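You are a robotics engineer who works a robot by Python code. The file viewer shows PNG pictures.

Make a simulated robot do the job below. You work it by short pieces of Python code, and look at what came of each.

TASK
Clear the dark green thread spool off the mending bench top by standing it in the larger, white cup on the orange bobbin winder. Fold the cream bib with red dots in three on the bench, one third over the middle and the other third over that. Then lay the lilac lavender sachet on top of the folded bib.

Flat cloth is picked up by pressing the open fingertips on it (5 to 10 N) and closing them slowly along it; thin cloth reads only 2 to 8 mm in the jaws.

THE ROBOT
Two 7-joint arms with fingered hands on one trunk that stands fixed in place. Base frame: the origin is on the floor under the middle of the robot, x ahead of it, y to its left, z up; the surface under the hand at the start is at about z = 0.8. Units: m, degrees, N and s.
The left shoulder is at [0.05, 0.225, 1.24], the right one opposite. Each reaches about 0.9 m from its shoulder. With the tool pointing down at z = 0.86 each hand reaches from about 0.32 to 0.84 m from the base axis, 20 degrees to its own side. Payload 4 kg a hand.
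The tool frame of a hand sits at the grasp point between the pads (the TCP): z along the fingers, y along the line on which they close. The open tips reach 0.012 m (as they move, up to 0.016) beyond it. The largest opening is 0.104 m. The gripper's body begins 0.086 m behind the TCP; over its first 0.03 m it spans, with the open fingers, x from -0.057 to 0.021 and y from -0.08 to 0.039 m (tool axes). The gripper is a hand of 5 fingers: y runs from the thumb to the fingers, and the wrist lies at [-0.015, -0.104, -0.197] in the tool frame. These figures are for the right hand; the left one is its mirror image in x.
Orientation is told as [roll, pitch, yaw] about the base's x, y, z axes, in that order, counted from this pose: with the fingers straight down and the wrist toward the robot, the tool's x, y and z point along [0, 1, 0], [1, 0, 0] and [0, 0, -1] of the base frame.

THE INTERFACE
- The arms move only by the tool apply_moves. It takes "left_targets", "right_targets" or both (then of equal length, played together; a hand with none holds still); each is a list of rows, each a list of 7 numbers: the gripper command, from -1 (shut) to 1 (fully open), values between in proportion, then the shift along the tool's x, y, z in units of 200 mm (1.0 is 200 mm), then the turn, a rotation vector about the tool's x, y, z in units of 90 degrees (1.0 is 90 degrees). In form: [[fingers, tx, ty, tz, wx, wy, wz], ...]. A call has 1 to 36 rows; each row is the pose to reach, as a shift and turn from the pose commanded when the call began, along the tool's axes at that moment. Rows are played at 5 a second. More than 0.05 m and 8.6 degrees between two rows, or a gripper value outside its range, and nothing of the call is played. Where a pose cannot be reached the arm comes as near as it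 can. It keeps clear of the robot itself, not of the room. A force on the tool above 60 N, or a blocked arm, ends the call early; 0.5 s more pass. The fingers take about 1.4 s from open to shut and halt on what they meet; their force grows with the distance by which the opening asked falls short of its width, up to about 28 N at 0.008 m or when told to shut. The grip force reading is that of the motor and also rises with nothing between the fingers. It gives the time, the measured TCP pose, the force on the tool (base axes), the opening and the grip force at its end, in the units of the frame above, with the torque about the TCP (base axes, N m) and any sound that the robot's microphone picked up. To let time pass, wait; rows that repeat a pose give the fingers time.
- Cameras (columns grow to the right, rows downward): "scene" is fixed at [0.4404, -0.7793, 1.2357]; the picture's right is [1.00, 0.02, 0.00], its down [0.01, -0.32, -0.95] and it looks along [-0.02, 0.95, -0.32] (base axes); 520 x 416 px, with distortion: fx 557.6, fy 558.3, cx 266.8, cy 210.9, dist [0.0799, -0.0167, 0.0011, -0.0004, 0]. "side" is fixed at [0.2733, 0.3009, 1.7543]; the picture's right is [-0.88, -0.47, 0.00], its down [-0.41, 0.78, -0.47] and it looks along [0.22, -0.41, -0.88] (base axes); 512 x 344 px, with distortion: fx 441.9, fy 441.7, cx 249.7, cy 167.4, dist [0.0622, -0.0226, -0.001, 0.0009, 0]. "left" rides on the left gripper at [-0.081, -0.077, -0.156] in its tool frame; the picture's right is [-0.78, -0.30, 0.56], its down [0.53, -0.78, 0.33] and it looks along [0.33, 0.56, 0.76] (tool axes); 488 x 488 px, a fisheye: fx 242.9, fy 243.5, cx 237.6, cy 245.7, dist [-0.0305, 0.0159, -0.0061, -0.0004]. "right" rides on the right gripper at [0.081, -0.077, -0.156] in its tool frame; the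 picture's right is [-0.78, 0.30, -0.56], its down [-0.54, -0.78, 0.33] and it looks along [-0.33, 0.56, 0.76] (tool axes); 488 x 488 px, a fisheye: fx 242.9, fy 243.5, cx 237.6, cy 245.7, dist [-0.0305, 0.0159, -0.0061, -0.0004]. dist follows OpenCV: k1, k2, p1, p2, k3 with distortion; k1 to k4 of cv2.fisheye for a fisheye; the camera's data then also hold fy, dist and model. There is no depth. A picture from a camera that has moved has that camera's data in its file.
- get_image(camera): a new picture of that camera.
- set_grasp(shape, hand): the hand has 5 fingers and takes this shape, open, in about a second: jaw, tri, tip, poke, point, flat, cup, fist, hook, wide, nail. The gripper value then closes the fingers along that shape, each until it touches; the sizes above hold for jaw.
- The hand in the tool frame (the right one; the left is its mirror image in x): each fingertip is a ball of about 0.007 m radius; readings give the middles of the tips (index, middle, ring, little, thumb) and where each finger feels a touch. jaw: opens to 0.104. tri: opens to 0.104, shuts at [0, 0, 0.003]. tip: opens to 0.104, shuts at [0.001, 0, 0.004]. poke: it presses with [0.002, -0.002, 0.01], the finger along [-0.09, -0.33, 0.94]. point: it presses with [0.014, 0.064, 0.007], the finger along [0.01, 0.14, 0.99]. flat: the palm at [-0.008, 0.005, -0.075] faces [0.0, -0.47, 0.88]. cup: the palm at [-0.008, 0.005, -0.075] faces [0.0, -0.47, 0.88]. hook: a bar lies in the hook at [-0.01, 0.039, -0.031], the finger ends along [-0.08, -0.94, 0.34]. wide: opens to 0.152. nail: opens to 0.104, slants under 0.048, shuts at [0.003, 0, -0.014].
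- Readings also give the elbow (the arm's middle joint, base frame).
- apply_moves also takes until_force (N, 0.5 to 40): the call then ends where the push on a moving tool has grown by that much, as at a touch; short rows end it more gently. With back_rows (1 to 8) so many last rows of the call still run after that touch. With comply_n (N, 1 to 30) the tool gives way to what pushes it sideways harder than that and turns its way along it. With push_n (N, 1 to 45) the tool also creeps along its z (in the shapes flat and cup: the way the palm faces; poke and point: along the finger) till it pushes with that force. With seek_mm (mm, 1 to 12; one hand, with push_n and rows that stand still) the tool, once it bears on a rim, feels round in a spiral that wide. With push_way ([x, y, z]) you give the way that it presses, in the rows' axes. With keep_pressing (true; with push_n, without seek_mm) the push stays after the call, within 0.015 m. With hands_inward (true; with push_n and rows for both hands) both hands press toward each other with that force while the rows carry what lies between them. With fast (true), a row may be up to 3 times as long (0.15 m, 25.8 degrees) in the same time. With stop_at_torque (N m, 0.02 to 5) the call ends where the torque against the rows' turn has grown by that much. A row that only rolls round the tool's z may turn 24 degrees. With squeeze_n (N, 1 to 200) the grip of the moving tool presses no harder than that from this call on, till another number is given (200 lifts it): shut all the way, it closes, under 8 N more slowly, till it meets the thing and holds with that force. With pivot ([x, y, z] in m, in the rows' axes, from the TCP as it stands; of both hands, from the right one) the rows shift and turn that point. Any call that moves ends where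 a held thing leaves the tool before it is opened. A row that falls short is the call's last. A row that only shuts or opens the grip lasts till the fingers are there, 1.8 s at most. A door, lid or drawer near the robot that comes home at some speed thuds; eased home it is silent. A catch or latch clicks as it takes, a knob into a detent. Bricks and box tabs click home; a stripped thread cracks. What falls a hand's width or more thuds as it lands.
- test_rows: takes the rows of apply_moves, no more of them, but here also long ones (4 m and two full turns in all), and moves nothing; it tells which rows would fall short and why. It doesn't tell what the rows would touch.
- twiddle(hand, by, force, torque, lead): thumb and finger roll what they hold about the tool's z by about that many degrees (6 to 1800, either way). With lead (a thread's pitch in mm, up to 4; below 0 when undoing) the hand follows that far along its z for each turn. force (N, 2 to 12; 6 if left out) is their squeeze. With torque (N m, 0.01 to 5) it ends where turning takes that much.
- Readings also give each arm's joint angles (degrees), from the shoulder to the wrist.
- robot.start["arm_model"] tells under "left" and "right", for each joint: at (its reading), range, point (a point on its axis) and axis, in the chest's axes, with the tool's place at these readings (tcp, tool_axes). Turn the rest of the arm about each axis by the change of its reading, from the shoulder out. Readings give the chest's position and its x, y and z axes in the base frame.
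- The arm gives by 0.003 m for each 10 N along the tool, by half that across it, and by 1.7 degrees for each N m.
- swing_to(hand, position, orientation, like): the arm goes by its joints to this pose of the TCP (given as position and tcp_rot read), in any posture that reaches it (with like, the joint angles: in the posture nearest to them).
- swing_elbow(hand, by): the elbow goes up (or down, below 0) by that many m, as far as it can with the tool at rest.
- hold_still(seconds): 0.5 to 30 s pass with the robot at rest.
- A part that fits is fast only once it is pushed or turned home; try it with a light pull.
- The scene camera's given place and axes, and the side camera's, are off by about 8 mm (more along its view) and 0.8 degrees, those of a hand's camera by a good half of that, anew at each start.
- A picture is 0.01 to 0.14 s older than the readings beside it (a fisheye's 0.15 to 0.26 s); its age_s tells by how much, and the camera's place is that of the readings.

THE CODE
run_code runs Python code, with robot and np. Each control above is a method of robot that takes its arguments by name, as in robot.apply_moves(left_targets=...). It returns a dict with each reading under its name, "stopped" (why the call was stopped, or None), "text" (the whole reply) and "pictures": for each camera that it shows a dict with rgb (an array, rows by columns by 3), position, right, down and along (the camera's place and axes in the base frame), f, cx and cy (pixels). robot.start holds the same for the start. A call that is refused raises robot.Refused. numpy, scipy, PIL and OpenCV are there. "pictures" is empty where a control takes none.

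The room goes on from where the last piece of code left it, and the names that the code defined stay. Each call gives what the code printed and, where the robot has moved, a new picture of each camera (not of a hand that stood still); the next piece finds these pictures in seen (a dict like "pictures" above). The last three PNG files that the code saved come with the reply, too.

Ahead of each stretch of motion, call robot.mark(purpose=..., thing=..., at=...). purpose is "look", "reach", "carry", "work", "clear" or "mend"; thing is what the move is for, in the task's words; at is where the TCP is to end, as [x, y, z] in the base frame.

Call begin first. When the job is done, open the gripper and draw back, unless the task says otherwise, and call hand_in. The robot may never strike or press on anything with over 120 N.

Request:
begin()

```text
The code runs in /workdir/runs/start0.
time_s: 0.0
left_position: [0.5716, 0.2899, 1.1422]
left_tcp_rot: [-0.1, 0.0, -23.2]
left_contact_force: [-0.5, 0.1, -0.4]
left_moment: [0.0, 0.0, -0.01]
left_gripper_width: 0.1036
left_grip_force: 0.0
left_shape: jaw
left_fingertips: [[-0.006, 0.0576, 0.0022], [0.0108, 0.059, 0.0039], [0.0279, 0.0602, 0.0003], [0.0428, 0.0569, -0.0191], [-0.0001, -0.0589, 0.0017]]
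left_joint angles: [61.1, 51.1, -31.5, 102.2, 68.4, -90.8, 11.4]
left_elbow: [0.2574, 0.4924, 1.1468]
right_position: [0.6386, -0.1854, 1.1419]
right_tcp_rot: [0.1, 0.0, -23.0]
right_contact_force: [1.1, 0.4, 0.2]
right_moment: [-0.02, -0.02, -0.04]
right_gripper_width: 0.1037
right_grip_force: 0.1
right_shape: jaw
right_fingertips: [[0.0057, 0.058, 0.003], [-0.0111, 0.0592, 0.0045], [-0.0272, 0.0595, -0.0001], [-0.0433, 0.0573, -0.0191], [0.0005, -0.0588, 0.0024]]
right_joint angles: [82.5, 32.6, -62.6, 91.9, 46.7, -102.5, 67.6]
right_elbow: [0.3527, -0.4009, 1.2119]
chest position: [-0.0005, 0.0001, 1.2392]
chest axes: [[1.0, 0.0, 0.0], [0.0, 1.0, 0.0], [0.0, 0.0, 1.0]]
at 0 s; pictures: scene, right, left, side
```

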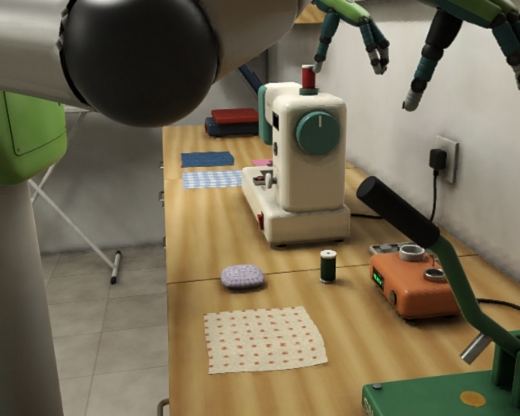

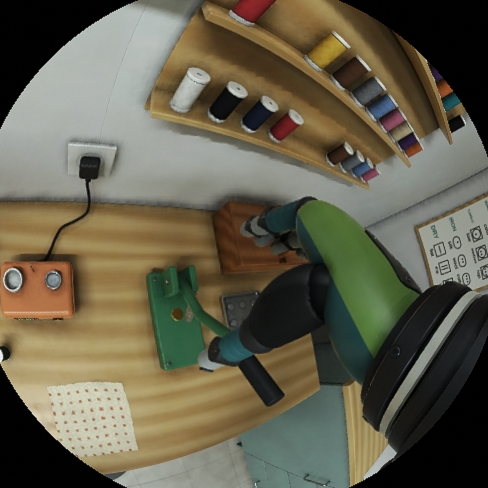

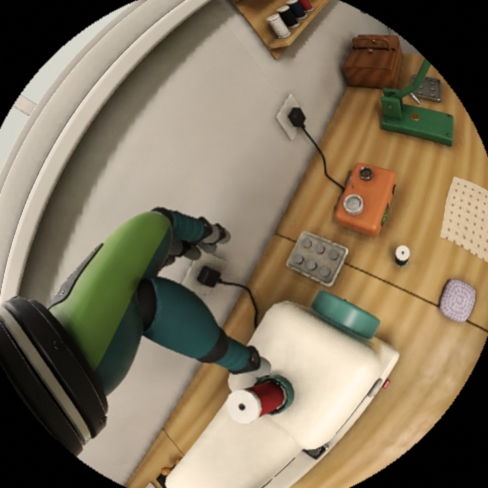

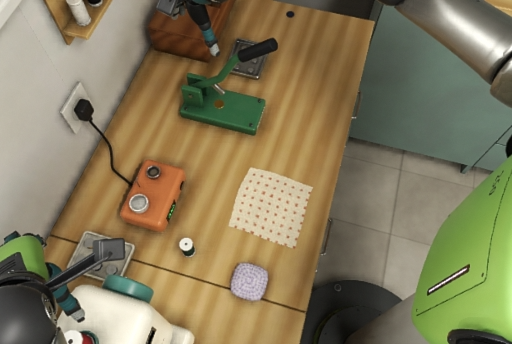

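```python
import numpy as np, cv2, json
from PIL import Image
S=robot.start
print(S.keys())
for k,p in S['pictures'].items():
    print(k,{a:(b if a!='rgb' else b.shape) for a,b in p.items()})
print(S['arm_model'])
def crop(p,x0,y0,x1,y1,s,name):
    im=Image.fromarray(p['rgb']).crop((x0,y0,x1,y1)).resize(((x1-x0)*s,(y1-y0)*s),Image.BICUBIC); im.save(name)
P0=S['pictures']
crop(P0['scene'],180,220,500,400,4,'a.png')
crop(P0['side'],100,140,340,320,5,'b.png')
crop(P0['left'],280,140,488,340,5,'c.png')
```

```text
dict_keys(['stopped', 'text', 'time_s', 'left_position', 'left_tcp_rot', 'left_contact_force', 'left_moment', 'left_gripper_width', 'left_grip_force', 'left_shape', 'left_fingertips', 'left_joint angles', 'left_elbow', 'right_position', 'right_tcp_rot', 'right_contact_force', 'right_moment', 'right_gripper_width', 'right_grip_force', 'right_shape', 'right_fingertips', 'right_joint angles', 'right_elbow', 'chest position', 'chest axes', 'pictures', 'arm_model'])
scene {'position': array([ 0.4404, -0.7793,  1.2357]), 'right': array([0.9998, 0.0183, 0.    ]), 'down': array([ 0.0059, -0.3231, -0.9463]), 'along': array([-0.0173,  0.9462, -0.3231]), 'f': 557.6, 'cx': 266.8, 'cy': 210.9, 'fy': 558.3, 'dist': array([ 0.0799, -0.0167,  0.0011, -0.0004,  0.    ]), 'model': 'radial', 'age_s': 0.059, 'rgb': (416, 520, 3)}
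right {'position': array([ 0.5969, -0.078 ,  1.2975]), 'right': array([-0.0313, -0.8301,  0.5567]), 'down': array([-0.9245, -0.1877, -0.3317]), 'along': array([ 0.3798, -0.5251, -0.7616]), 'f': 242.9, 'cx': 237.6, 'cy': 245.7, 'fy': 243.5, 'dist': array([-0.0305,  0.0159, -0.0061, -0.0004]), 'model': 'fisheye', 'age_s': 0.258, 'rgb': (488, 488, 3)}
left {'position': array([0.4683, 0.2456, 1.2967]), 'right': array([-0.575 , -0.5984, -0.5579]), 'down': array([-0.5051,  0.7961, -0.3334]), 'along': array([ 0.6436,  0.0901, -0.76  ]), 'f': 242.9, 'cx': 237.6, 'cy': 245.7, 'fy': 243.5, 'dist': array([-0.0305,  0.0159, -0.0061, -0.0004]), 'model': 'fisheye', 'age_s': 0.245, 'rgb': (488, 488, 3)}
side {'position': array([0.2733, 0.3009, 1.7543]), 'right': array([-0.8841, -0.4672,  0.    ]), 'down': array([-0.4127,  0.7809, -0.469 ]), 'along': array([ 0.2191, -0.4147, -0.8832]), 'f': 441.9, 'cx': 249.7, 'cy': 167.4, 'fy': 441.7, 'dist': array([ 0.0622, -0.0226, -0.001 ,  0.0009,  0.    ]), 'model': 'radial', 'age_s': 0.074, 'rgb': (344, 512, 3)}
{'left': {'at': [61.05, 51.12, -31.48, 102.24, 68.36, -90.84, 11.43], 'range': [[-66.0, 170.0], [-23.0, 147.0], [-147.0, 147.0], [2.0, 144.0], [-164.0, 164.0], [-115.0, 115.0], [-172.0, 172.0]], 'point': [[0.05, 0.155, 0.0], [0.05, 0.225, 0.0], [0.1077, 0.3067, -0.0319], [0.2576, 0.4909, -0.0953], [0.3386, 0.4534, -0.0354], [0.481, 0.3445, 0.0995], [0.5115, 0.3316, 0.0556]], 'axis': [[0.0, -1.0, 0.0], [0.484, 0.0, 0.8751], [-0.5493, -0.7784, 0.3038], [0.3282, -0.5354, -0.7782], [-0.6345, 0.4854, -0.6015], [-0.5295, -0.8399, -0.1193], [-0.5538, 0.2357, 0.7986]], 'slides': [False, False, False, False, False, False, False], 'tcp': [0.5713, 0.2898, -0.0977], 'tool_axes': [[0.3916, 0.9201, 0.0], [0.9201, -0.3916, 0.0], [0.0, 0.0, -1.0]]}, 'right':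 {'at': [82.53, 32.65, -62.62, 91.92, 46.66, -102.54, 67.6], 'range': [[-66.0, 170.0], [-23.0, 147.0], [-147.0, 147.0], [2.0, 144.0], [-164.0, 164.0], [-115.0, 115.0], [-172.0, 172.0]], 'point': [[0.05, -0.155, 0.0], [0.05, -0.225, 0.0], [0.1377, -0.2817, -0.0115], [0.3529, -0.3989, -0.0304], [0.4234, -0.3283, 0.0096], [0.5371, -0.1566, 0.0987], [0.5676, -0.1696, 0.0548]], 'axis': [[0.0, -1.0, 0.0], [-0.13, 0.0, -0.9915], [0.8348, -0.5395, -0.1095], [-0.1306, -0.3873, 0.9127], [0.5065, 0.7653, 0.3972], [0.5302, -0.6397, 0.5565], [0.5537, -0.2358, -0.7986]], 'slides': [False, False, False, False, False, False, False], 'tcp': [0.6391, -0.1837, -0.0985], 'tool_axes': [[0.3917, 0.9201, -0.0001], [0.9201, -0.3917, 0.0], [0.0, -0.0001, -1.0]]}}
at 0 s; pictures: a.png, b.png, c.png
```

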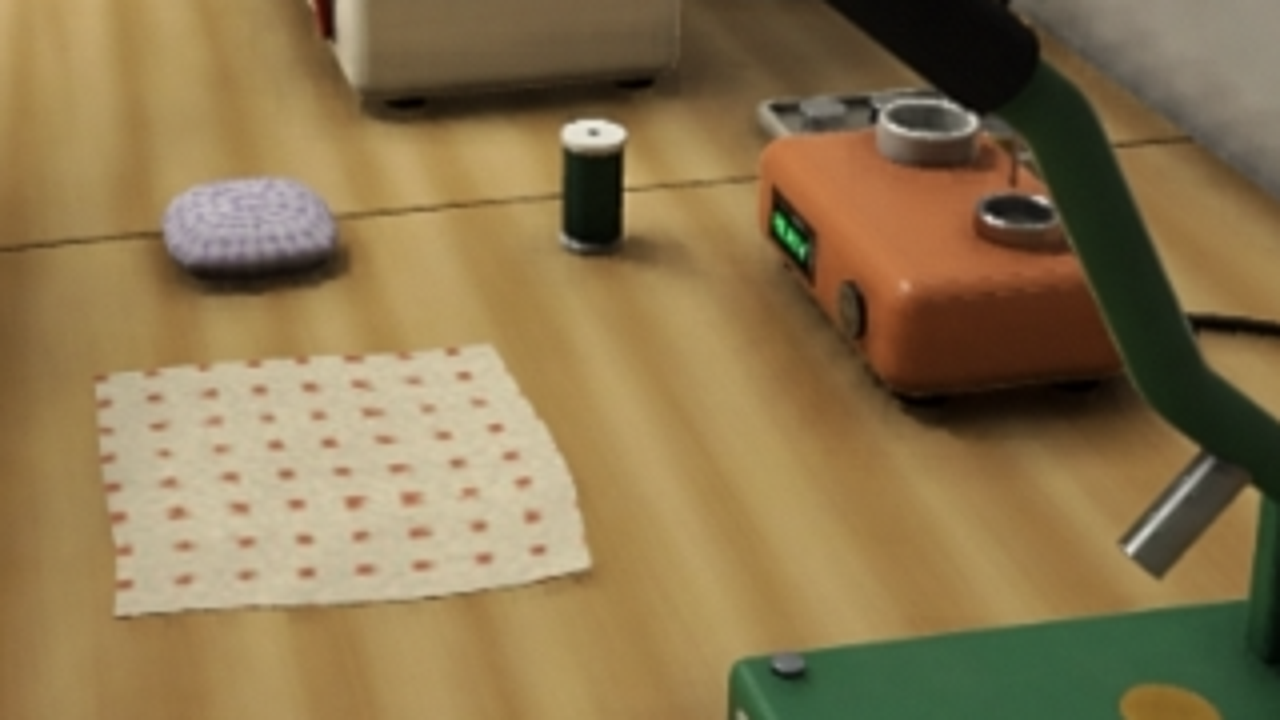

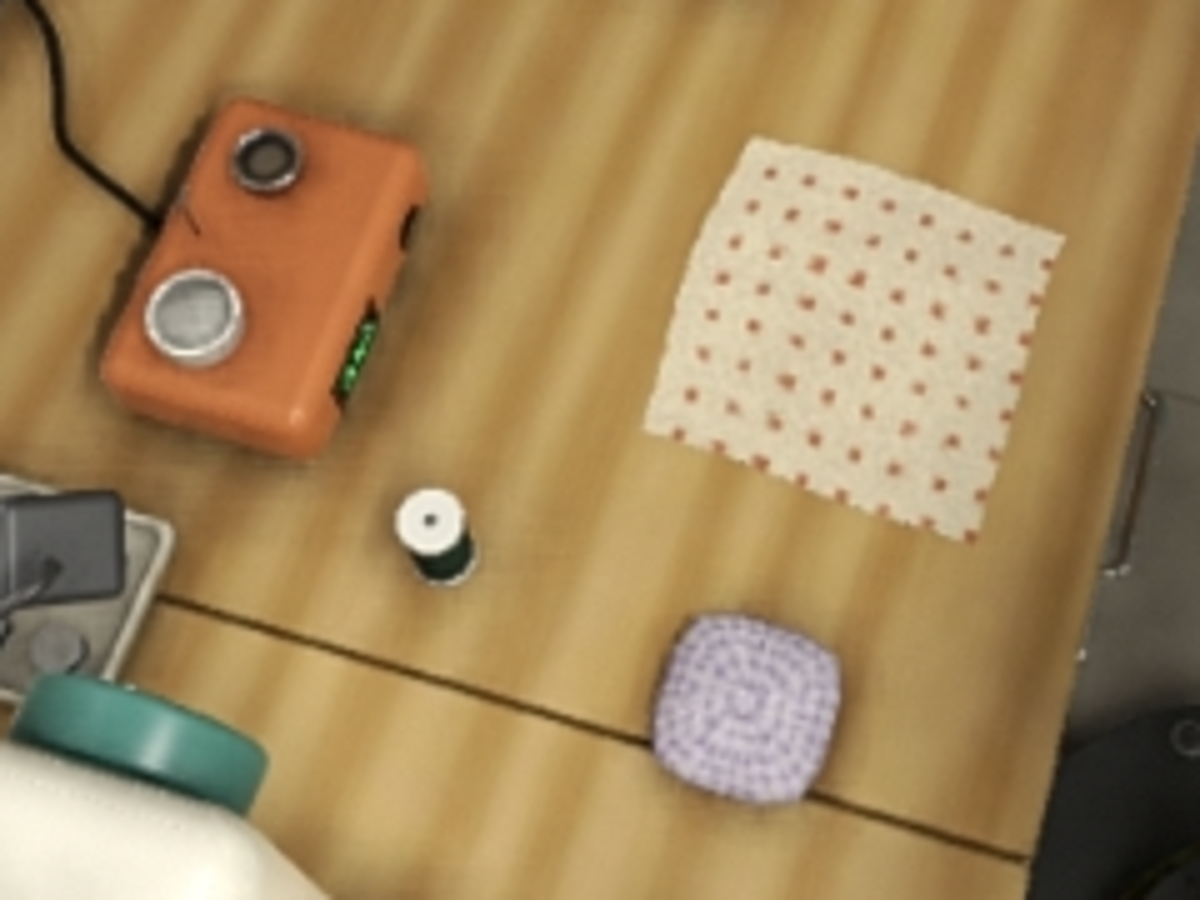

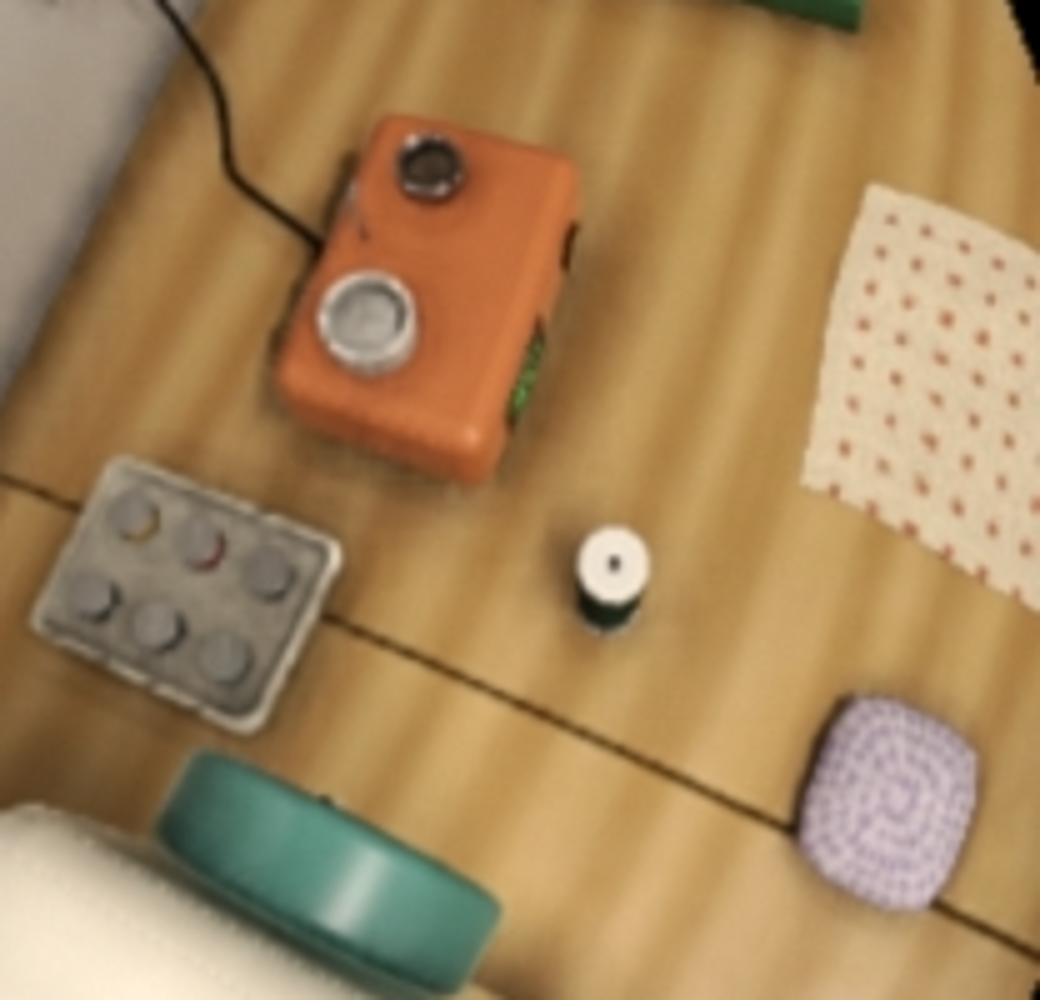

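```python
from scipy.spatial.transform import Rotation as Rot
from scipy.optimize import least_squares
def Kof(p): return np.array([[p['f'],0,p['cx']],[0,p['fy'],p['cy']],[0,0,1.]])
def Rof(p):
    R=np.array([p['right'],p['down'],p['along']]).T
    u,s,vt=np.linalg.svd(R); return u@vt
def ray(p,uv):
    pt=np.array(uv,float).reshape(1,1,2)
    if p['model']=='fisheye': n=cv2.fisheye.undistortPoints(pt,Kof(p),np.array(p['dist']).reshape(4,1))
    else: n=cv2.undistortPoints(pt,Kof(p),np.array(p['dist']))
    d=Rof(p)@np.array([n[0,0,0],n[0,0,1],1]); return np.array(p['position'],float),d/np.linalg.norm(d)
def proj(p,X):
    X=np.atleast_2d(np.array(X,float)); c=(X-p['position'])@Rof(p)
    if p['model']=='fisheye':
        r=np.hypot(c[:,0],c[:,1]); th=np.arctan2(r,c[:,2]); k=p['dist']
        td=th*(1+k[0]*th**2+k[1]*th**4+k[2]*th**6+k[3]*th**8)
        u=np.stack([p['f']*td*c[:,0]/r+p['cx'],p['fy']*td*c[:,1]/r+p['cy']],1)
    else:
        u,_=cv2.projectPoints(c.reshape(-1,1,3),np.zeros(3),np.zeros(3),Kof(p),np.array(p['dist'])); u=u.reshape(-1,2)
    return u if len(u)>1 else u[0]
def onz(p,uv,z):
    o,d=ray(p,uv); return o+d*(z-o[2])/d[2]
def tri(obs):
    A=np.zeros((3,3));b=np.zeros(3)
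    for p,uv in obs:
        o,d=ray(p,uv); M=np.eye(3)-np.outer(d,d); A+=M;b+=M@o
    X=np.linalg.solve(A,b)
    return X,[np.round(proj(p,X)-np.array(uv),1) for p,uv in obs]
def cc(x0,y0,s): return lambda u,v:(x0+(u+.5)/s-.5,y0+(v+.5)/s-.5)
np.set_printoptions(precision=4,suppress=True)
crop(P0['right'],0,240,220,480,5,'a.png')
crop(P0['side'],160,0,320,150,6,'b.png')
crop(P0['left'],330,20,488,170,6,'c.png')
```

```text
at 0 s; pictures: a.png, b.png, c.png
```

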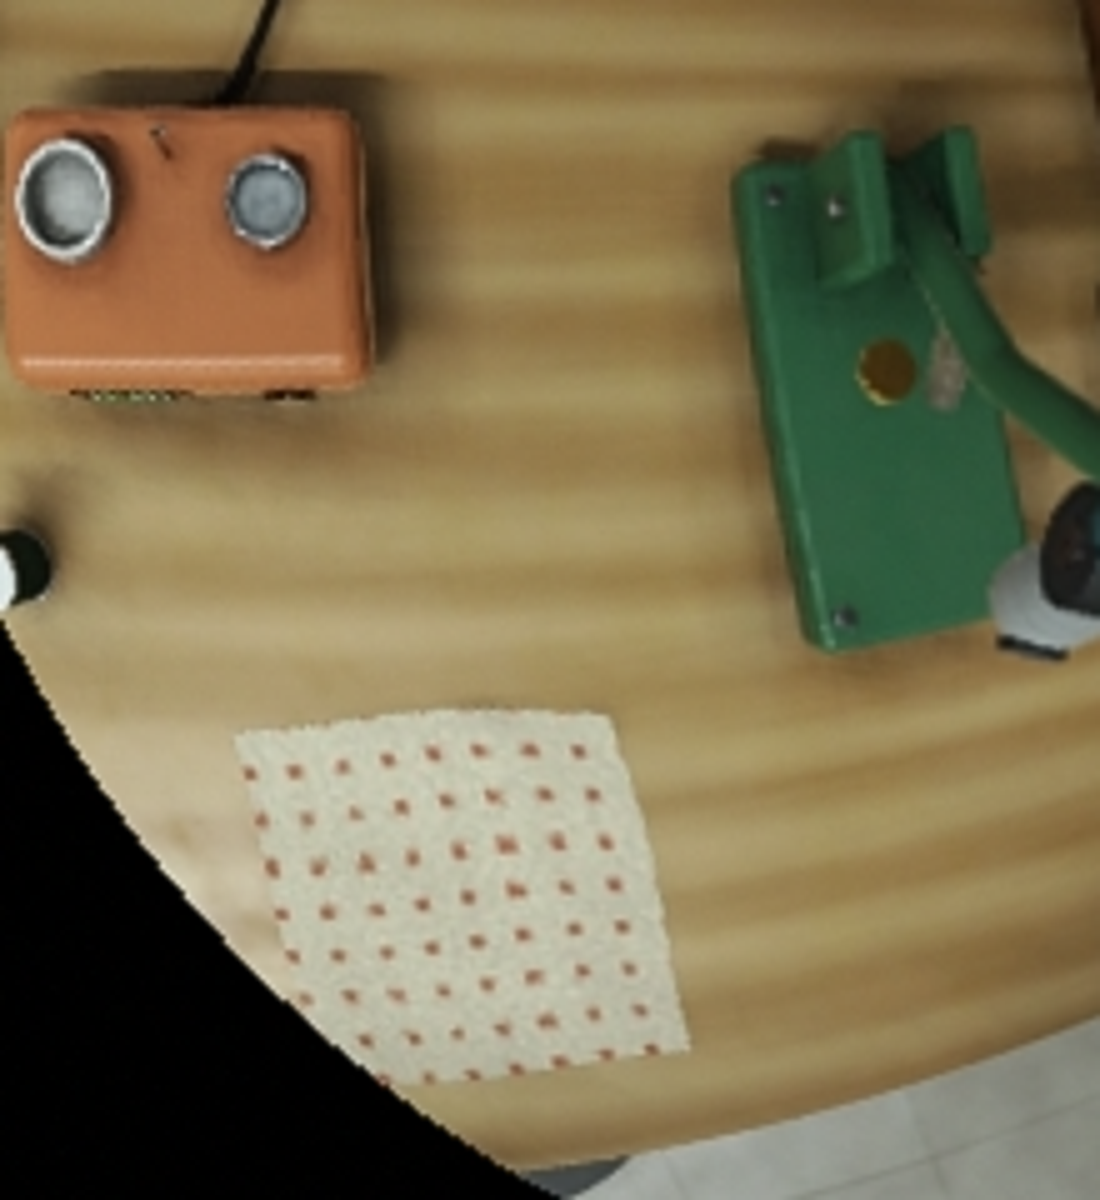

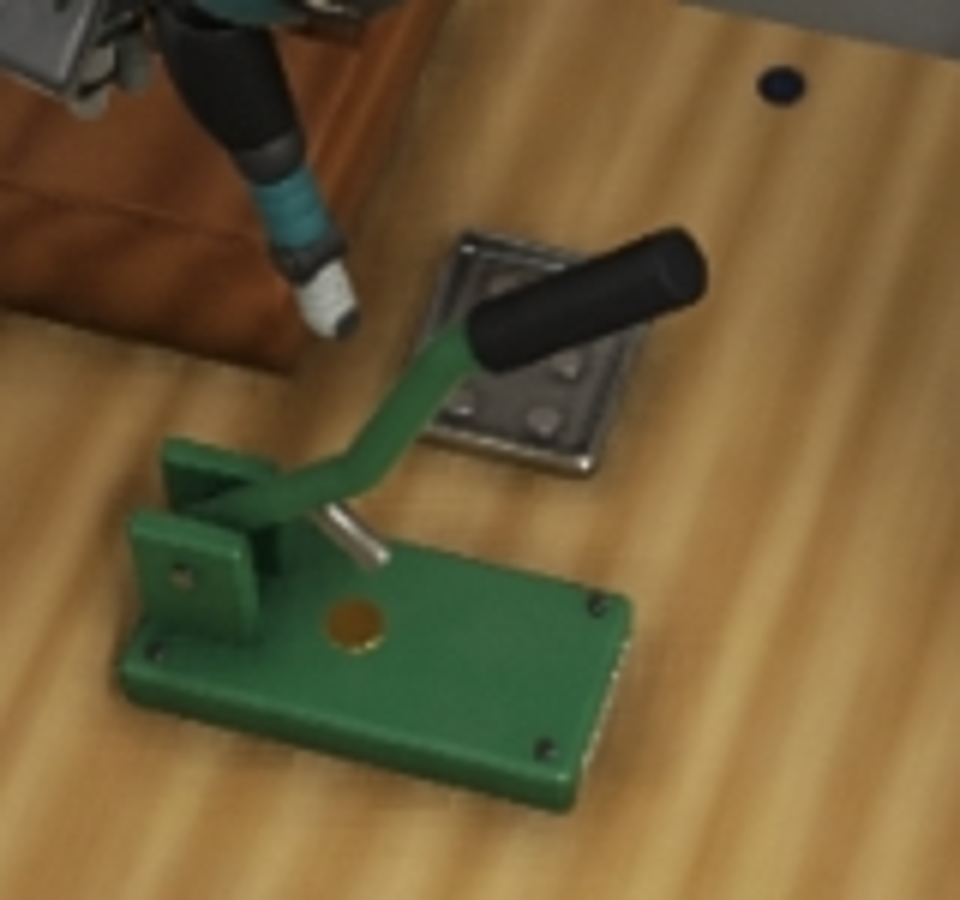

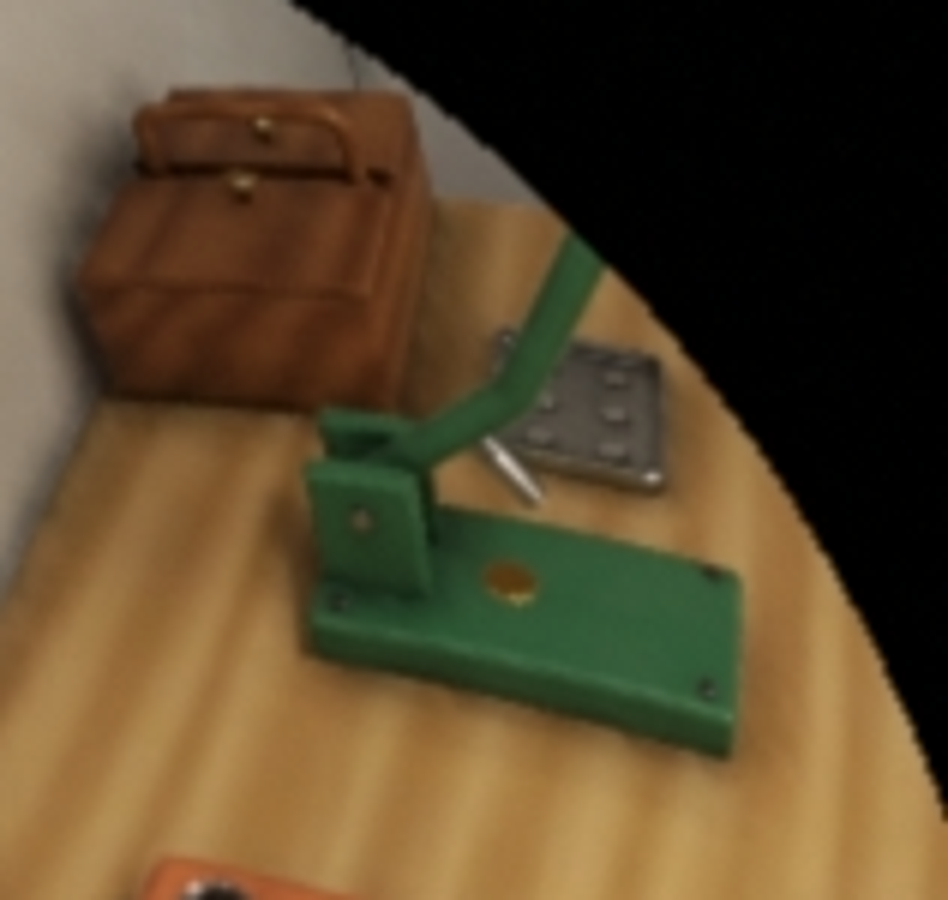

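```python
sc=cc(180,220,4); sd=cc(100,140,5); lf=cc(280,140,5); rt=cc(0,240,5); sd2=cc(160,0,6); lf2=cc(330,20,6)
F={
'spool':dict(scene=sc(594,132),side=sd(430,519),left=lf(614,563)),
'cup':dict(scene=sc(928,116),side=sd(194,314),left=lf(366,317),right=rt(64,200)),
'cup2':dict(scene=sc(1020,211),side=sd(266,158),left=lf(430,164),right=rt(266,199)),
'bFL':dict(scene=sc(491,343),side=sd(643,430),left=lf(802,484),right=rt(233,735)),
'bFR':dict(scene=sc(592,568),side=sd(753,136),left=lf(869,183),right=rt(610,713)),
'bNR':dict(scene=sc(115,616),side=sd(1067,237),right=rt(690,1049)),
'bNL':dict(scene=sc(95,376),side=sd(975,544)),
'd1':dict(scene=sc(539,549),side=sd(770,174),left=lf(891,218),right=rt(578,751)),
'd2':dict(scene=sc(464,375),side=sd(691,395),left=lf(845,448),right=rt(295,771)),
'd3':dict(scene=sc(411,498),side=sd(818,264),left=lf(946,318),right=rt(506,845)),
'd4':dict(scene=sc(183,579),side=sd(1007,250),right=rt(640,1010)),
'd5':dict(scene=sc(154,398),side=sd(940,485),right=rt(366,1041)),
'screw':dict(scene=sc(788,662),side=sd2(545,748),left=lf2(708,688),right=rt(845,617)),
'screw2':dict(side=sd2(155,652),left=lf2(338,600),right=rt(775,195)),
'gold':dict(scene=(473.5,398.5),side=sd2(354,624),left=lf2(510,581),right=rt(886,370)),
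'sach':dict(side=sd(745,700),left=lf(897,797),scene=sc(250,203)),
'lever':dict(side=sd2(690,262),scene=(367,186)),
'redspool':dict(scene=(308.5,66.5),left=(242,407)),
}
for n,o in F.items():
    X,e=tri([(P0[k],uv) for k,uv in o.items()]); print(n,X,e)
cams=['scene','side','left','right']
def adj(p,d):
    q=dict(p); R=Rof(p)
    q['position']=p['position']+R@d[:3]; R2=R@Rot.from_rotvec(d[3:]).as_matrix()
    q['right'],q['down'],q['along']=R2.T; return q
names=list(F)
X0=np.array([tri([(P0[k],uv) for k,uv in F[n].items()])[0] for n in names])
sig={'scene':[.004,.004,.007]+[np.radians(.5)]*3,'side':[.004,.004,.007]+[np.radians(.5)]*3,'left':[.0025,.0025,.004]+[np.radians(.3)]*3,'right':[.0025,.0025,.004]+[np.radians(.3)]*3}
def res(x):
    D={k:x[6*i:6*i+6] for i,k in enumerate(cams)}; X=x[24:].reshape(-1,3); r=[]
    Q={k:adj(P0[k],D[k]) for k in cams}
    for k in cams: r+=list(D[k]/np.array(sig[k]))
    for n,Xn in zip(names,X):
        w=.4 if n not in('lever','sach','redspool') else 2
        for k,uv in F[n].items(): r+=list((proj(Q[k],Xn)-uv)/w)
    return np.array(r)
s=least_squares(res,np.r_[np.zeros(24),X0.ravel()])
D={k:s.x[6*i:6*i+6] for i,k in enumerate(cams)}
print(D, s.cost)
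XX=dict(zip(names,s.x[24:].reshape(-1,3)))
for n in names: print(n,XX[n])
```

```text
spool [0.5279 0.1071 0.8578] [array([-1. ,  0.1]), array([-0.1,  2.3]), array([-0.4, -3.2])]
cup [0.6599 0.0797 0.8765] [array([-2.3,  1. ]), array([0.2, 2. ]), array([-0.3, -3. ]), array([-0.3, -2. ])]
cup2 [0.6764 0.0012 0.8712] [array([-2.8,  0.7]), array([0.3, 2.3]), array([-1. , -2.8]), array([ 0.7, -1.7])]
bFL [0.479  0.0161 0.8064] [array([-2.2, -0.5]), array([-0.1,  2.5]), array([-0.5, -3. ]), array([ 0.4, -0.9])]
bFR [ 0.5055 -0.1388  0.807 ] [array([-2.8, -0.1]), array([-0.5,  2.7]), array([-0.7, -2.8]), array([ 0.9, -0.8])]
bNR [ 0.3519 -0.1629  0.8059] [array([-1.5, -1.7]), array([-1.1,  1.6]), array([ 2.3, -0.6])]
bNL [ 0.3272 -0.0116  0.8049] [array([-0.6,  0. ]), array([-0.4, -0.1])]
d1 [ 0.4889 -0.1257  0.8061] [array([-2.7, -0.6]), array([-0.3,  2.4]), array([-0.7, -2.3]), array([ 1.1, -0.8])]
d2 [ 0.4681 -0.009   0.806 ] [array([-1.9, -0.4]), array([-0.1,  2.4]), array([-0.5, -2.8]), array([ 0.5, -0.7])]
d3 [ 0.4467 -0.0939  0.8053] [array([-2.2, -0.7]), array([-0.3,  2.7]), array([-0.6, -2.6]), array([ 1. , -0.7])]
d4 [ 0.3729 -0.1436  0.8069] [array([-0.9, -1.7]), array([-0.6,  1.6]), array([ 2.1, -0.7])]
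d5 [ 0.3512 -0.026   0.8063] [array([-0.8, -1.5]), array([-0.4,  1.1]), array([ 1.5, -0.6])]
screw [ 0.5522 -0.2294  0.8377] [array([-3.7, -0. ]), array([-0.2,  2.9]), array([-1.2, -2.4]), array([ 1.7, -1. ])]
screw2 [ 0.7164 -0.1952  0.8399] [array([0.5, 2.7]), array([-0.5, -1.6]), array([ 1.2, -0.7])]
gold [ 0.6533 -0.2482  0.836 ] [array([-5.5,  0.7]), array([-0.2,  2.7]), array([-1.4, -2.1]), array([ 2.1, -1.3])]
sach [0.3801 0.1053 0.8246] [array([-0.3,  2.3]), array([ 0.2, -2.9]), array([-0.7, -0.2])]
lever [ 0.5244 -0.2806  1.0905] [array([0.2, 0.1]), array([ 0.4, -0.1])]
redspool [0.5012 0.3466 1.1489] [array([ 0., -0.]), array([0.1, 0.1])]
{'scene': array([-0.0014,  0.0024,  0.0045, -0.0015, -0.0011,  0.0156]), 'side': array([ 0.0019,  0.0032,  0.0017, -0.0063, -0.0015,  0.0003]), 'left': array([-0.0002, -0.0007,  0.0006, -0.0015, -0.0007, -0.0031]), 'right': array([ 0.0012, -0.0015, -0.0018,  0.0015,  0.0027,  0.0009])} 10.468253258418407
spool [0.5261 0.1092 0.8516]
cup [0.66   0.0819 0.8692]
cup2 [0.6766 0.0028 0.864 ]
bFL [0.4773 0.0177 0.8005]
bFR [ 0.5038 -0.138   0.802 ]
bNR [ 0.3481 -0.1602  0.8002]
bNL [ 0.3224 -0.0049  0.7996]
d1 [ 0.4872 -0.125   0.8008]
d2 [ 0.4662 -0.0076  0.8004]
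d3 [ 0.4447 -0.093   0.8003]
d4 [ 0.3689 -0.1409  0.8006]
d5 [ 0.3472 -0.0223  0.7998]
screw [ 0.5508 -0.2291  0.8328]
screw2 [ 0.7187 -0.1961  0.8327]
gold [ 0.6528 -0.2479  0.8304]
sach [0.3775 0.1075 0.8201]
lever [ 0.5224 -0.2757  1.0837]
redspool [0.5032 0.3507 1.1421]
at 0 s; pictures: none, as the robot has not moved
```

```python
def fix(k,p): return adj(p,D[k])
Q0={k:fix(k,P0[k]) for k in cams}
def top(p,z,x0,x1,y0,y1,res=0.0004,grid=0.02):
    # up = +x, left = +y
    xs=np.arange(x1,x0,-res); ys=np.arange(y1,y0,-res)
    Y,X=np.meshgrid(ys,xs); pts=np.stack([X.ravel(),Y.ravel(),np.full(X.size,z)],1)
    c=(pts-p['position'])@Rof(p); k=p['dist']
    if p['model']=='fisheye': u=proj(p,pts)
    else:
        a=c[:,0]/c[:,2];b=c[:,1]/c[:,2];r2=a*a+b*b;f=1+k[0]*r2+k[1]*r2*r2
        u=np.stack([p['f']*(a*f+2*k[2]*a*b+k[3]*(r2+2*a*a))+p['cx'],p['fy']*(b*f+k[2]*(r2+2*b*b)+2*k[3]*a*b)+p['cy']],1)
    u=u.reshape(X.shape+(2,)).astype(np.float32)
    im=cv2.remap(p['rgb'],u[...,0],u[...,1],cv2.INTER_CUBIC)
    if grid:
        ov=im.copy()
        for x in np.arange(np.ceil(x0/grid)*grid,x1,grid):
            r=int(round((x1-x)/res)); cv2.line(ov,(0,r),(im.shape[1],r),(0,0,255),1); cv2.putText(im,'%.2f'%x,(0,r),0,.4,(0,0,0),1);cv2.putText(ov,'%.2f'%x,(0,r),0,.4,(0,0,0),1)
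        for y in np.arange(np.ceil(y0/grid)*grid,y1,grid):
            r=int(round((y1-y)/res)); cv2.line(ov,(r,0),(r,im.shape[0]),(0,0,255),1); cv2.putText(im,'%.2f'%y,(r-15,12),0,.4,(0,0,0),1);cv2.putText(ov,'%.2f'%y,(r-15,12),0,.4,(0,0,0),1)
        im=cv2.addWeighted(im,.75,ov,.25,0)
    return im
Image.fromarray(top(Q0['side'],0.80,0.26,0.80,-0.32,0.28,0.0005)).save('a.png')
print('spool base',onz(Q0['scene'],sc(591,240),0.802),onz(Q0['side'],sd(443,552),0.802))
for k,a,b,z in [('scene',sc(560,134),sc(628,134),.8516),('side',sd(395,520),sd(467,520),.8516),('left',lf(577,563),lf(651,563),.8516),
   ('scene',sc(876,118),sc(981,118),.8692),('side',sd(145,314),sd(244,314),.8692),('side',sd(155,314),sd(233,314),.8692),('scene',sc(887,118),sc(970,118),.8692),('left',lf(317,317),lf(416,317),.8692),('left',lf(329,317),lf(405,317),.8692)]:
    print(k,z,np.linalg.norm(onz(Q0[k],a,z)-onz(Q0[k],b,z)))
for z in (.85,.853,.856): print(z,onz(Q0['scene'],sc(928,166),z))
print('machine corner',onz(Q0['scene'],sc(358,105),.80),onz(Q0['scene'],sc(678,82),.80))
print('wheel',tri([(Q0['scene'],(318,132)),(Q0['side'],(130,282))]))
print('pin',tri([(Q0['scene'],sc(1015,150)),(Q0['side'],sd(185,205)),(Q0['right'],rt(157,133))]), tri([(Q0['scene'],sc(1015,184)),(Q0['side'],sd(199,232)),(Q0['right'],rt(171,157))]))
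crop(P0['scene'],300,225,450,325,8,'b.png')
crop(P0['scene'],200,240,350,380,7,'c.png')
```

```text
spool base [0.5252 0.1062 0.802 ] [0.5277 0.1086 0.802 ]
scene 0.8516 0.028977086225938968
side 0.8516 0.030234614633107823
left 0.8516 0.029501642607515678
scene 0.8692 0.042492176634878226
side 0.8692 0.042442343741600684
side 0.8692 0.0334391339300364
scene 0.8692 0.033589349962476665
left 0.8692 0.041599721043896
left 0.8692 0.031922253858565626
0.85 [0.6599 0.0754 0.85  ]
0.853 [0.6581 0.0687 0.853 ]
0.856 [0.6564 0.062  0.856 ]
machine corner [0.4222 0.2656 0.8   ] [0.5864 0.2931 0.8   ]
wheel (array([0.5173, 0.244 , 1.0348]), [array([ 1. , -0.4]), array([1. , 0.6])])
pin (array([0.6882, 0.0447, 0.8733]), [array([ 2. , -1.6]), array([0.4, 1.6]), array([1.3, 0.8])]) (array([0.6862, 0.0449, 0.8558]), [array([-0.3, -0. ]), array([0.1, 0.1]), array([ 0.1, -0.3])])
at 0 s; pictures: a.png, b.png, c.png
```

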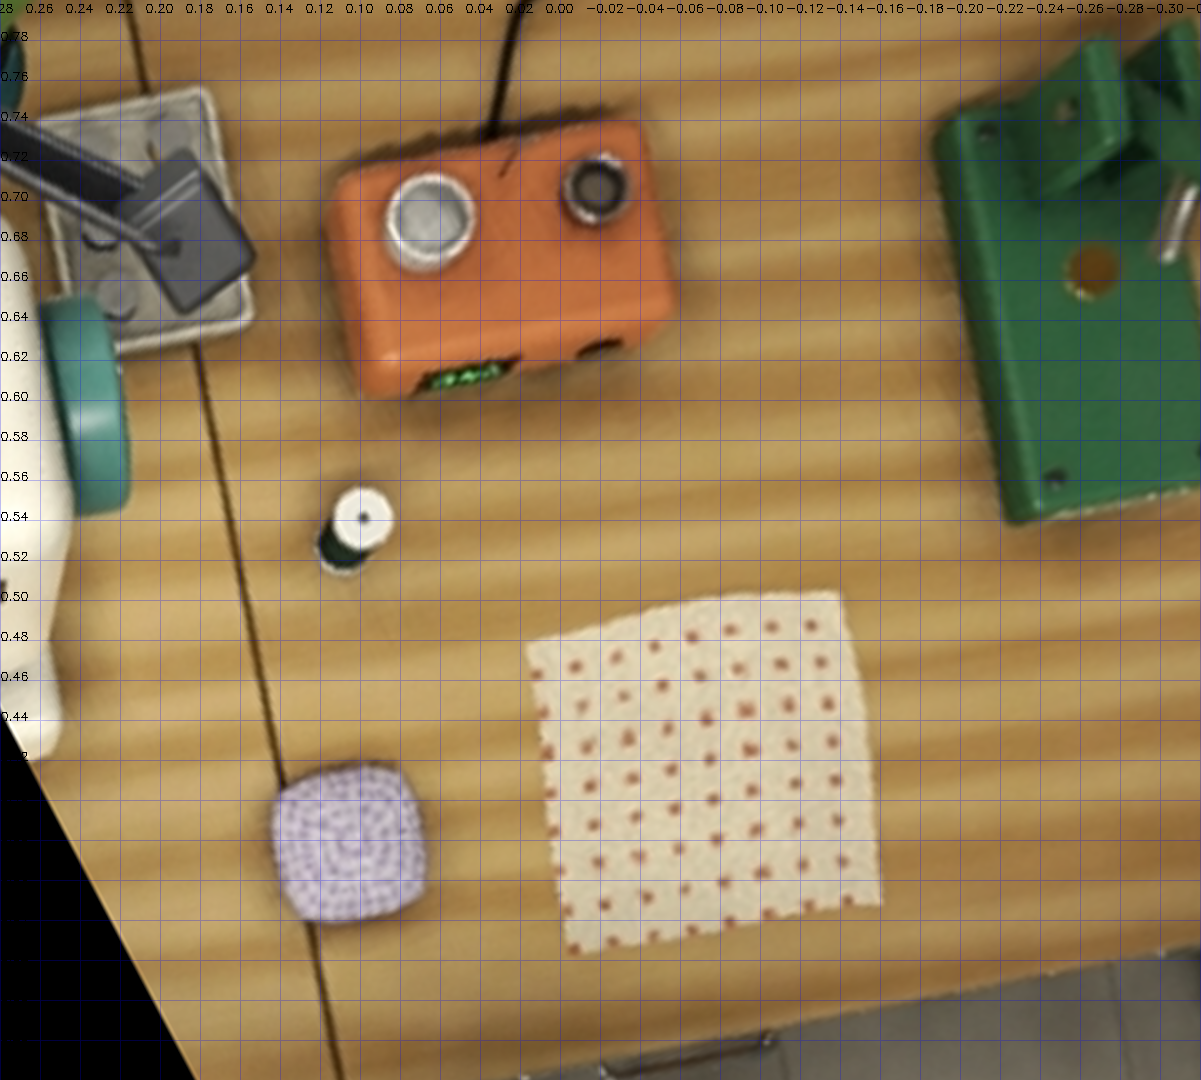

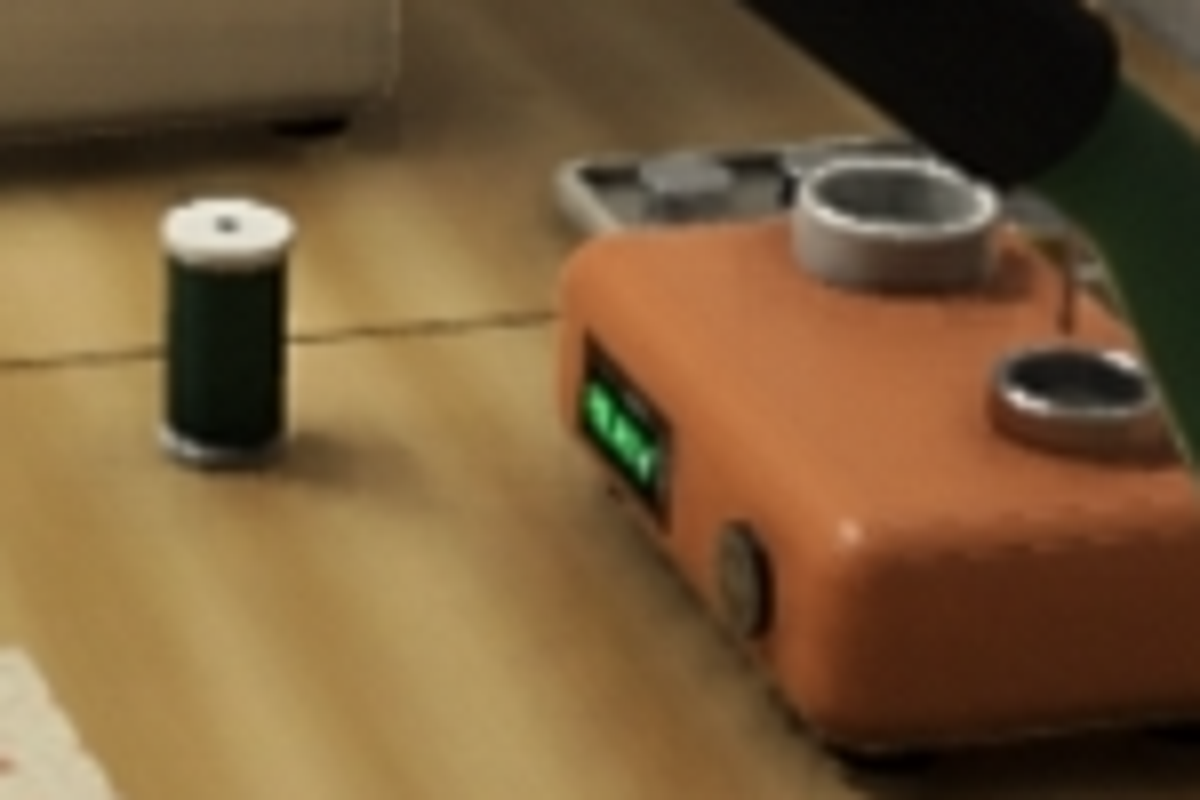

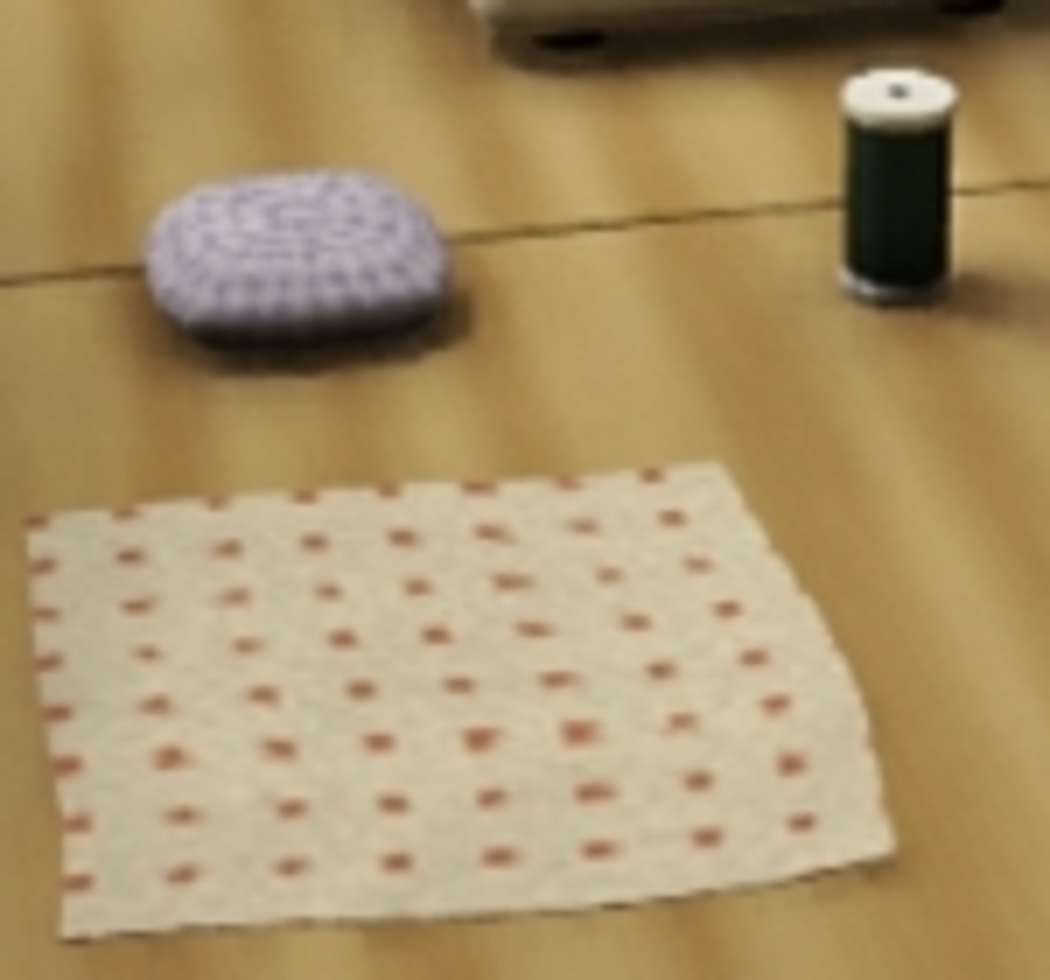

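```python
from scipy.interpolate import PchipInterpolator, CubicSpline
R0=np.array([[0,1,0],[1,0,0],[0,0,-1.]]).T
def RR(rpy): return Rot.from_euler('xyz',rpy,degrees=True).as_matrix()@R0
def rpy_of(R): return Rot.from_matrix(R@R0.T).as_euler('xyz',degrees=True)
last=S; grip={'right':1.0,'left':1.0}
def pose(h='right'): return np.array(last[h+'_position'],float),RR(last[h+'_tcp_rot'])
def g_of(w): return float(np.clip(2*w/0.104-1,-1,1))
def rows_from(poses,h='right',base=None):
    p0,Rb=base or pose(h)
    return [[float(g)]+list(Rb.T@(np.array(p)-p0)/.2)+list(Rot.from_matrix(Rb.T@R).as_rotvec()/(np.pi/2)) for p,R,g in poses]
def path(wps,h='right',step=0.035,ang=6.5,n=None,start=None):
    p0,Rb=pose(h); g0=grip[h]
    if start: p0,Rb,g0=start
    V=[np.r_[p0,0,0,0,g0]]
    for p,R,g in wps:
        R=RR(R) if np.ndim(R)==1 else R
        V.append(np.r_[p,Rot.from_matrix(Rb.T@R).as_rotvec(),g])
    V=np.array(V); dv=np.diff(V,axis=0)
    L=np.maximum(np.maximum(np.linalg.norm(dv[:,:3],axis=1)/step,np.degrees(np.linalg.norm(dv[:,3:6],axis=1))/ang),.3)
    t=np.r_[0,np.cumsum(L)]; f=PchipInterpolator(t,V)
    n=n or int(np.ceil(t[-1]*1.3))+1
    u=np.linspace(0,1,2001); v=np.minimum(1,np.minimum(u,1-u)/.22); v=np.sin(v*np.pi/2); s_=np.cumsum(v); s_=(s_-s_[0])/(s_[-1]-s_[0])
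    W=f(np.interp(np.arange(1,n+1)/n,u,s_)*t[-1])
    return [(w[:3],Rb@Rot.from_rotvec(w[3:6]).as_matrix(),np.clip(w[6],-1,1)) for w in W]
def show(r,h='right'):
    print('t',r['time_s'],'stopped',r['stopped'])
    for k in ['position','tcp_rot','contact_force','moment','gripper_width','grip_force','fingertips','joint angles','elbow']: print(' ',k,r[h+'_'+k])
    for k in r:
        if 'touch' in k or 'sound' in k or 'feel' in k: print(' ',k,r[k])
def play(poses,h='right',quiet=False,base=None,**kw):
    global last
    r=robot.apply_moves(**{h+'_targets':rows_from(poses,h,base)},**kw); last=r; grip[h]=poses[-1][2]
    if not quiet: show(r,h)
    return r
def test(poses,h='right'):
    print(robot.test_rows(**{h+'_targets':rows_from(poses,h)})['text'])
YAW=30
pre=np.array([0.522,0.104,0.905])
ps=path([([0.56,0.02,1.02],[0,0,14],0.7),(pre,[0,0,YAW],g_of(0.07))])
print(len(ps)); test(ps)
test(ps+[([0.526,0.109,0.838],RR([0,0,YAW]),0),([0.66,0.082,0.93],RR([0,0,YAW]),0),([0.66,0.082,0.895],RR([0,0,YAW]),0)])
```

```text
16
every row is in reach
right fingertips at the last pose, as now bent (base frame): [[0.57, 0.14, 0.901], [0.579, 0.125, 0.9], [0.588, 0.111, 0.904], [0.593, 0.097, 0.923], [0.471, 0.076, 0.902]]
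every row is in reach
right fingertips at the last pose, as now bent (base frame): [[0.708, 0.117, 0.891], [0.717, 0.103, 0.89], [0.726, 0.088, 0.894], [0.731, 0.074, 0.913], [0.609, 0.054, 0.892]]
at 0 s; pictures: scene, side
```

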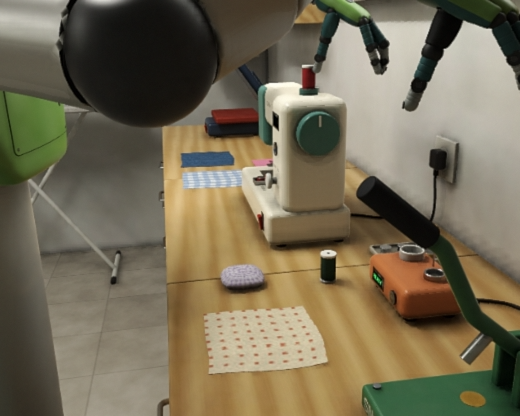

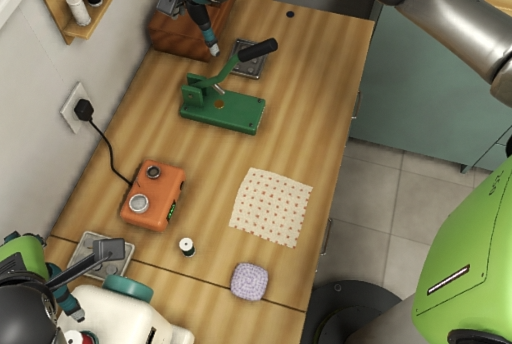

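```python
robot.mark(purpose='reach',thing='dark green thread spool',at=[0.526,0.109,0.838])
pre=np.array([0.5250,0.1105,0.895])
ps=path([([0.555,0.03,1.01],[0,0,15],0.55),(pre,[0,0,YAW],g_of(0.058))])
r=play(ps); print(r['text'])
```

```text
t 3.9 stopped None
  position [0.5249, 0.1115, 0.8944]
  tcp_rot [-0.1, 0.4, 29.8]
  contact_force [-0.3, 0.3, -0.1]
  moment [0.0, -0.04, 0.0]
  gripper_width 0.057
  grip_force 0.0
  fingertips [[0.0055, 0.035, 0.0035], [-0.0112, 0.0355, 0.0041], [-0.0271, 0.0368, 0.0001], [-0.041, 0.0356, -0.0114], [0.0002, -0.0366, 0.0038]]
  joint angles [62.1, 10.8, -81.4, 92.0, 34.3, -69.8, 52.7]
  elbow [0.3565, -0.2698, 1.0818]
time_s: 3.9
left_position: [0.5716, 0.2899, 1.1422]
left_tcp_rot: [-0.1, 0.0, -23.2]
left_contact_force: [-0.1, 0.9, -0.1]
left_moment: [0.01, 0.0, 0.05]
left_gripper_width: 0.1036
left_grip_force: 0.1
left_shape: jaw
left_fingertips: [[-0.006, 0.0576, 0.0022], [0.0108, 0.059, 0.0039], [0.0279, 0.0602, 0.0003], [0.0428, 0.0569, -0.0191], [-0.0001, -0.0589, 0.0017]]
left_joint angles: [61.1, 51.1, -31.5, 102.2, 68.4, -90.8, 11.4]
left_elbow: [0.2574, 0.4924, 1.1468]
right_position: [0.5249, 0.1115, 0.8944]
right_tcp_rot: [-0.1, 0.4, 29.8]
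right_contact_force: [-0.3, 0.3, -0.1]
right_moment: [0.0, -0.04, 0.0]
right_gripper_width: 0.057
right_grip_force: 0.0
right_shape: jaw
right_fingertips: [[0.0055, 0.035, 0.0035], [-0.0112, 0.0355, 0.0041], [-0.0271, 0.0368, 0.0001], [-0.041, 0.0356, -0.0114], [0.0002, -0.0366, 0.0038]]
right_joint angles: [62.1, 10.8, -81.4, 92.0, 34.3, -69.8, 52.7]
right_elbow: [0.3565, -0.2698, 1.0818]
right joints allow a turn about the tool's z of: [110.0, -130.0]
chest position: [-0.0006, 0.0001, 1.2392]
chest axes: [[1.0, 0.0, 0.0], [0.0, 1.0, 0.0], [0.0, 0.0, 1.0]]
at 4 s; pictures: scene, right, side
```

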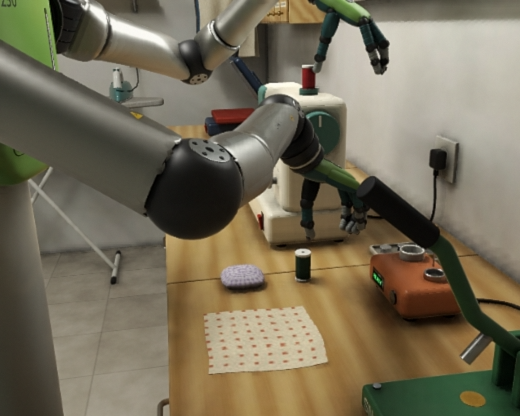

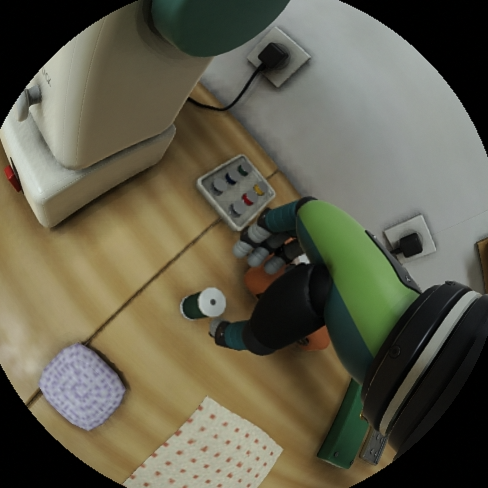

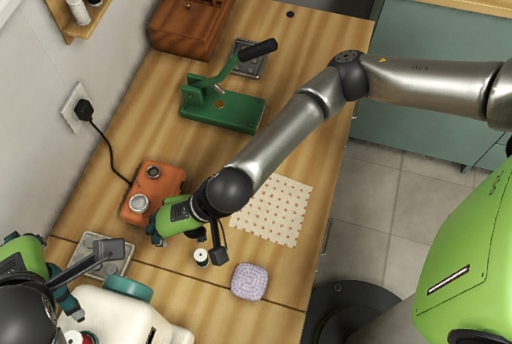

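```python
P1={k:robot.get_image(camera=k)['pictures'][k] for k in cams}
Q1={k:fix(k,P1[k]) for k in cams}
crop(P1['scene'],260,170,450,320,6,'a.png')
crop(P1['right'],150,210,310,360,7,'b.png')
im=np.hstack([cv2.resize(P1['side']['rgb'][190:310,110:280],None,fx=4,fy=4,interpolation=cv2.INTER_CUBIC),cv2.resize(P1['left']['rgb'][190:310,318:488],None,fx=4,fy=4,interpolation=cv2.INTER_CUBIC)])
Image.fromarray(im).save('c.png')
```

```text
at 4 s; pictures: a.png, b.png, c.png
```

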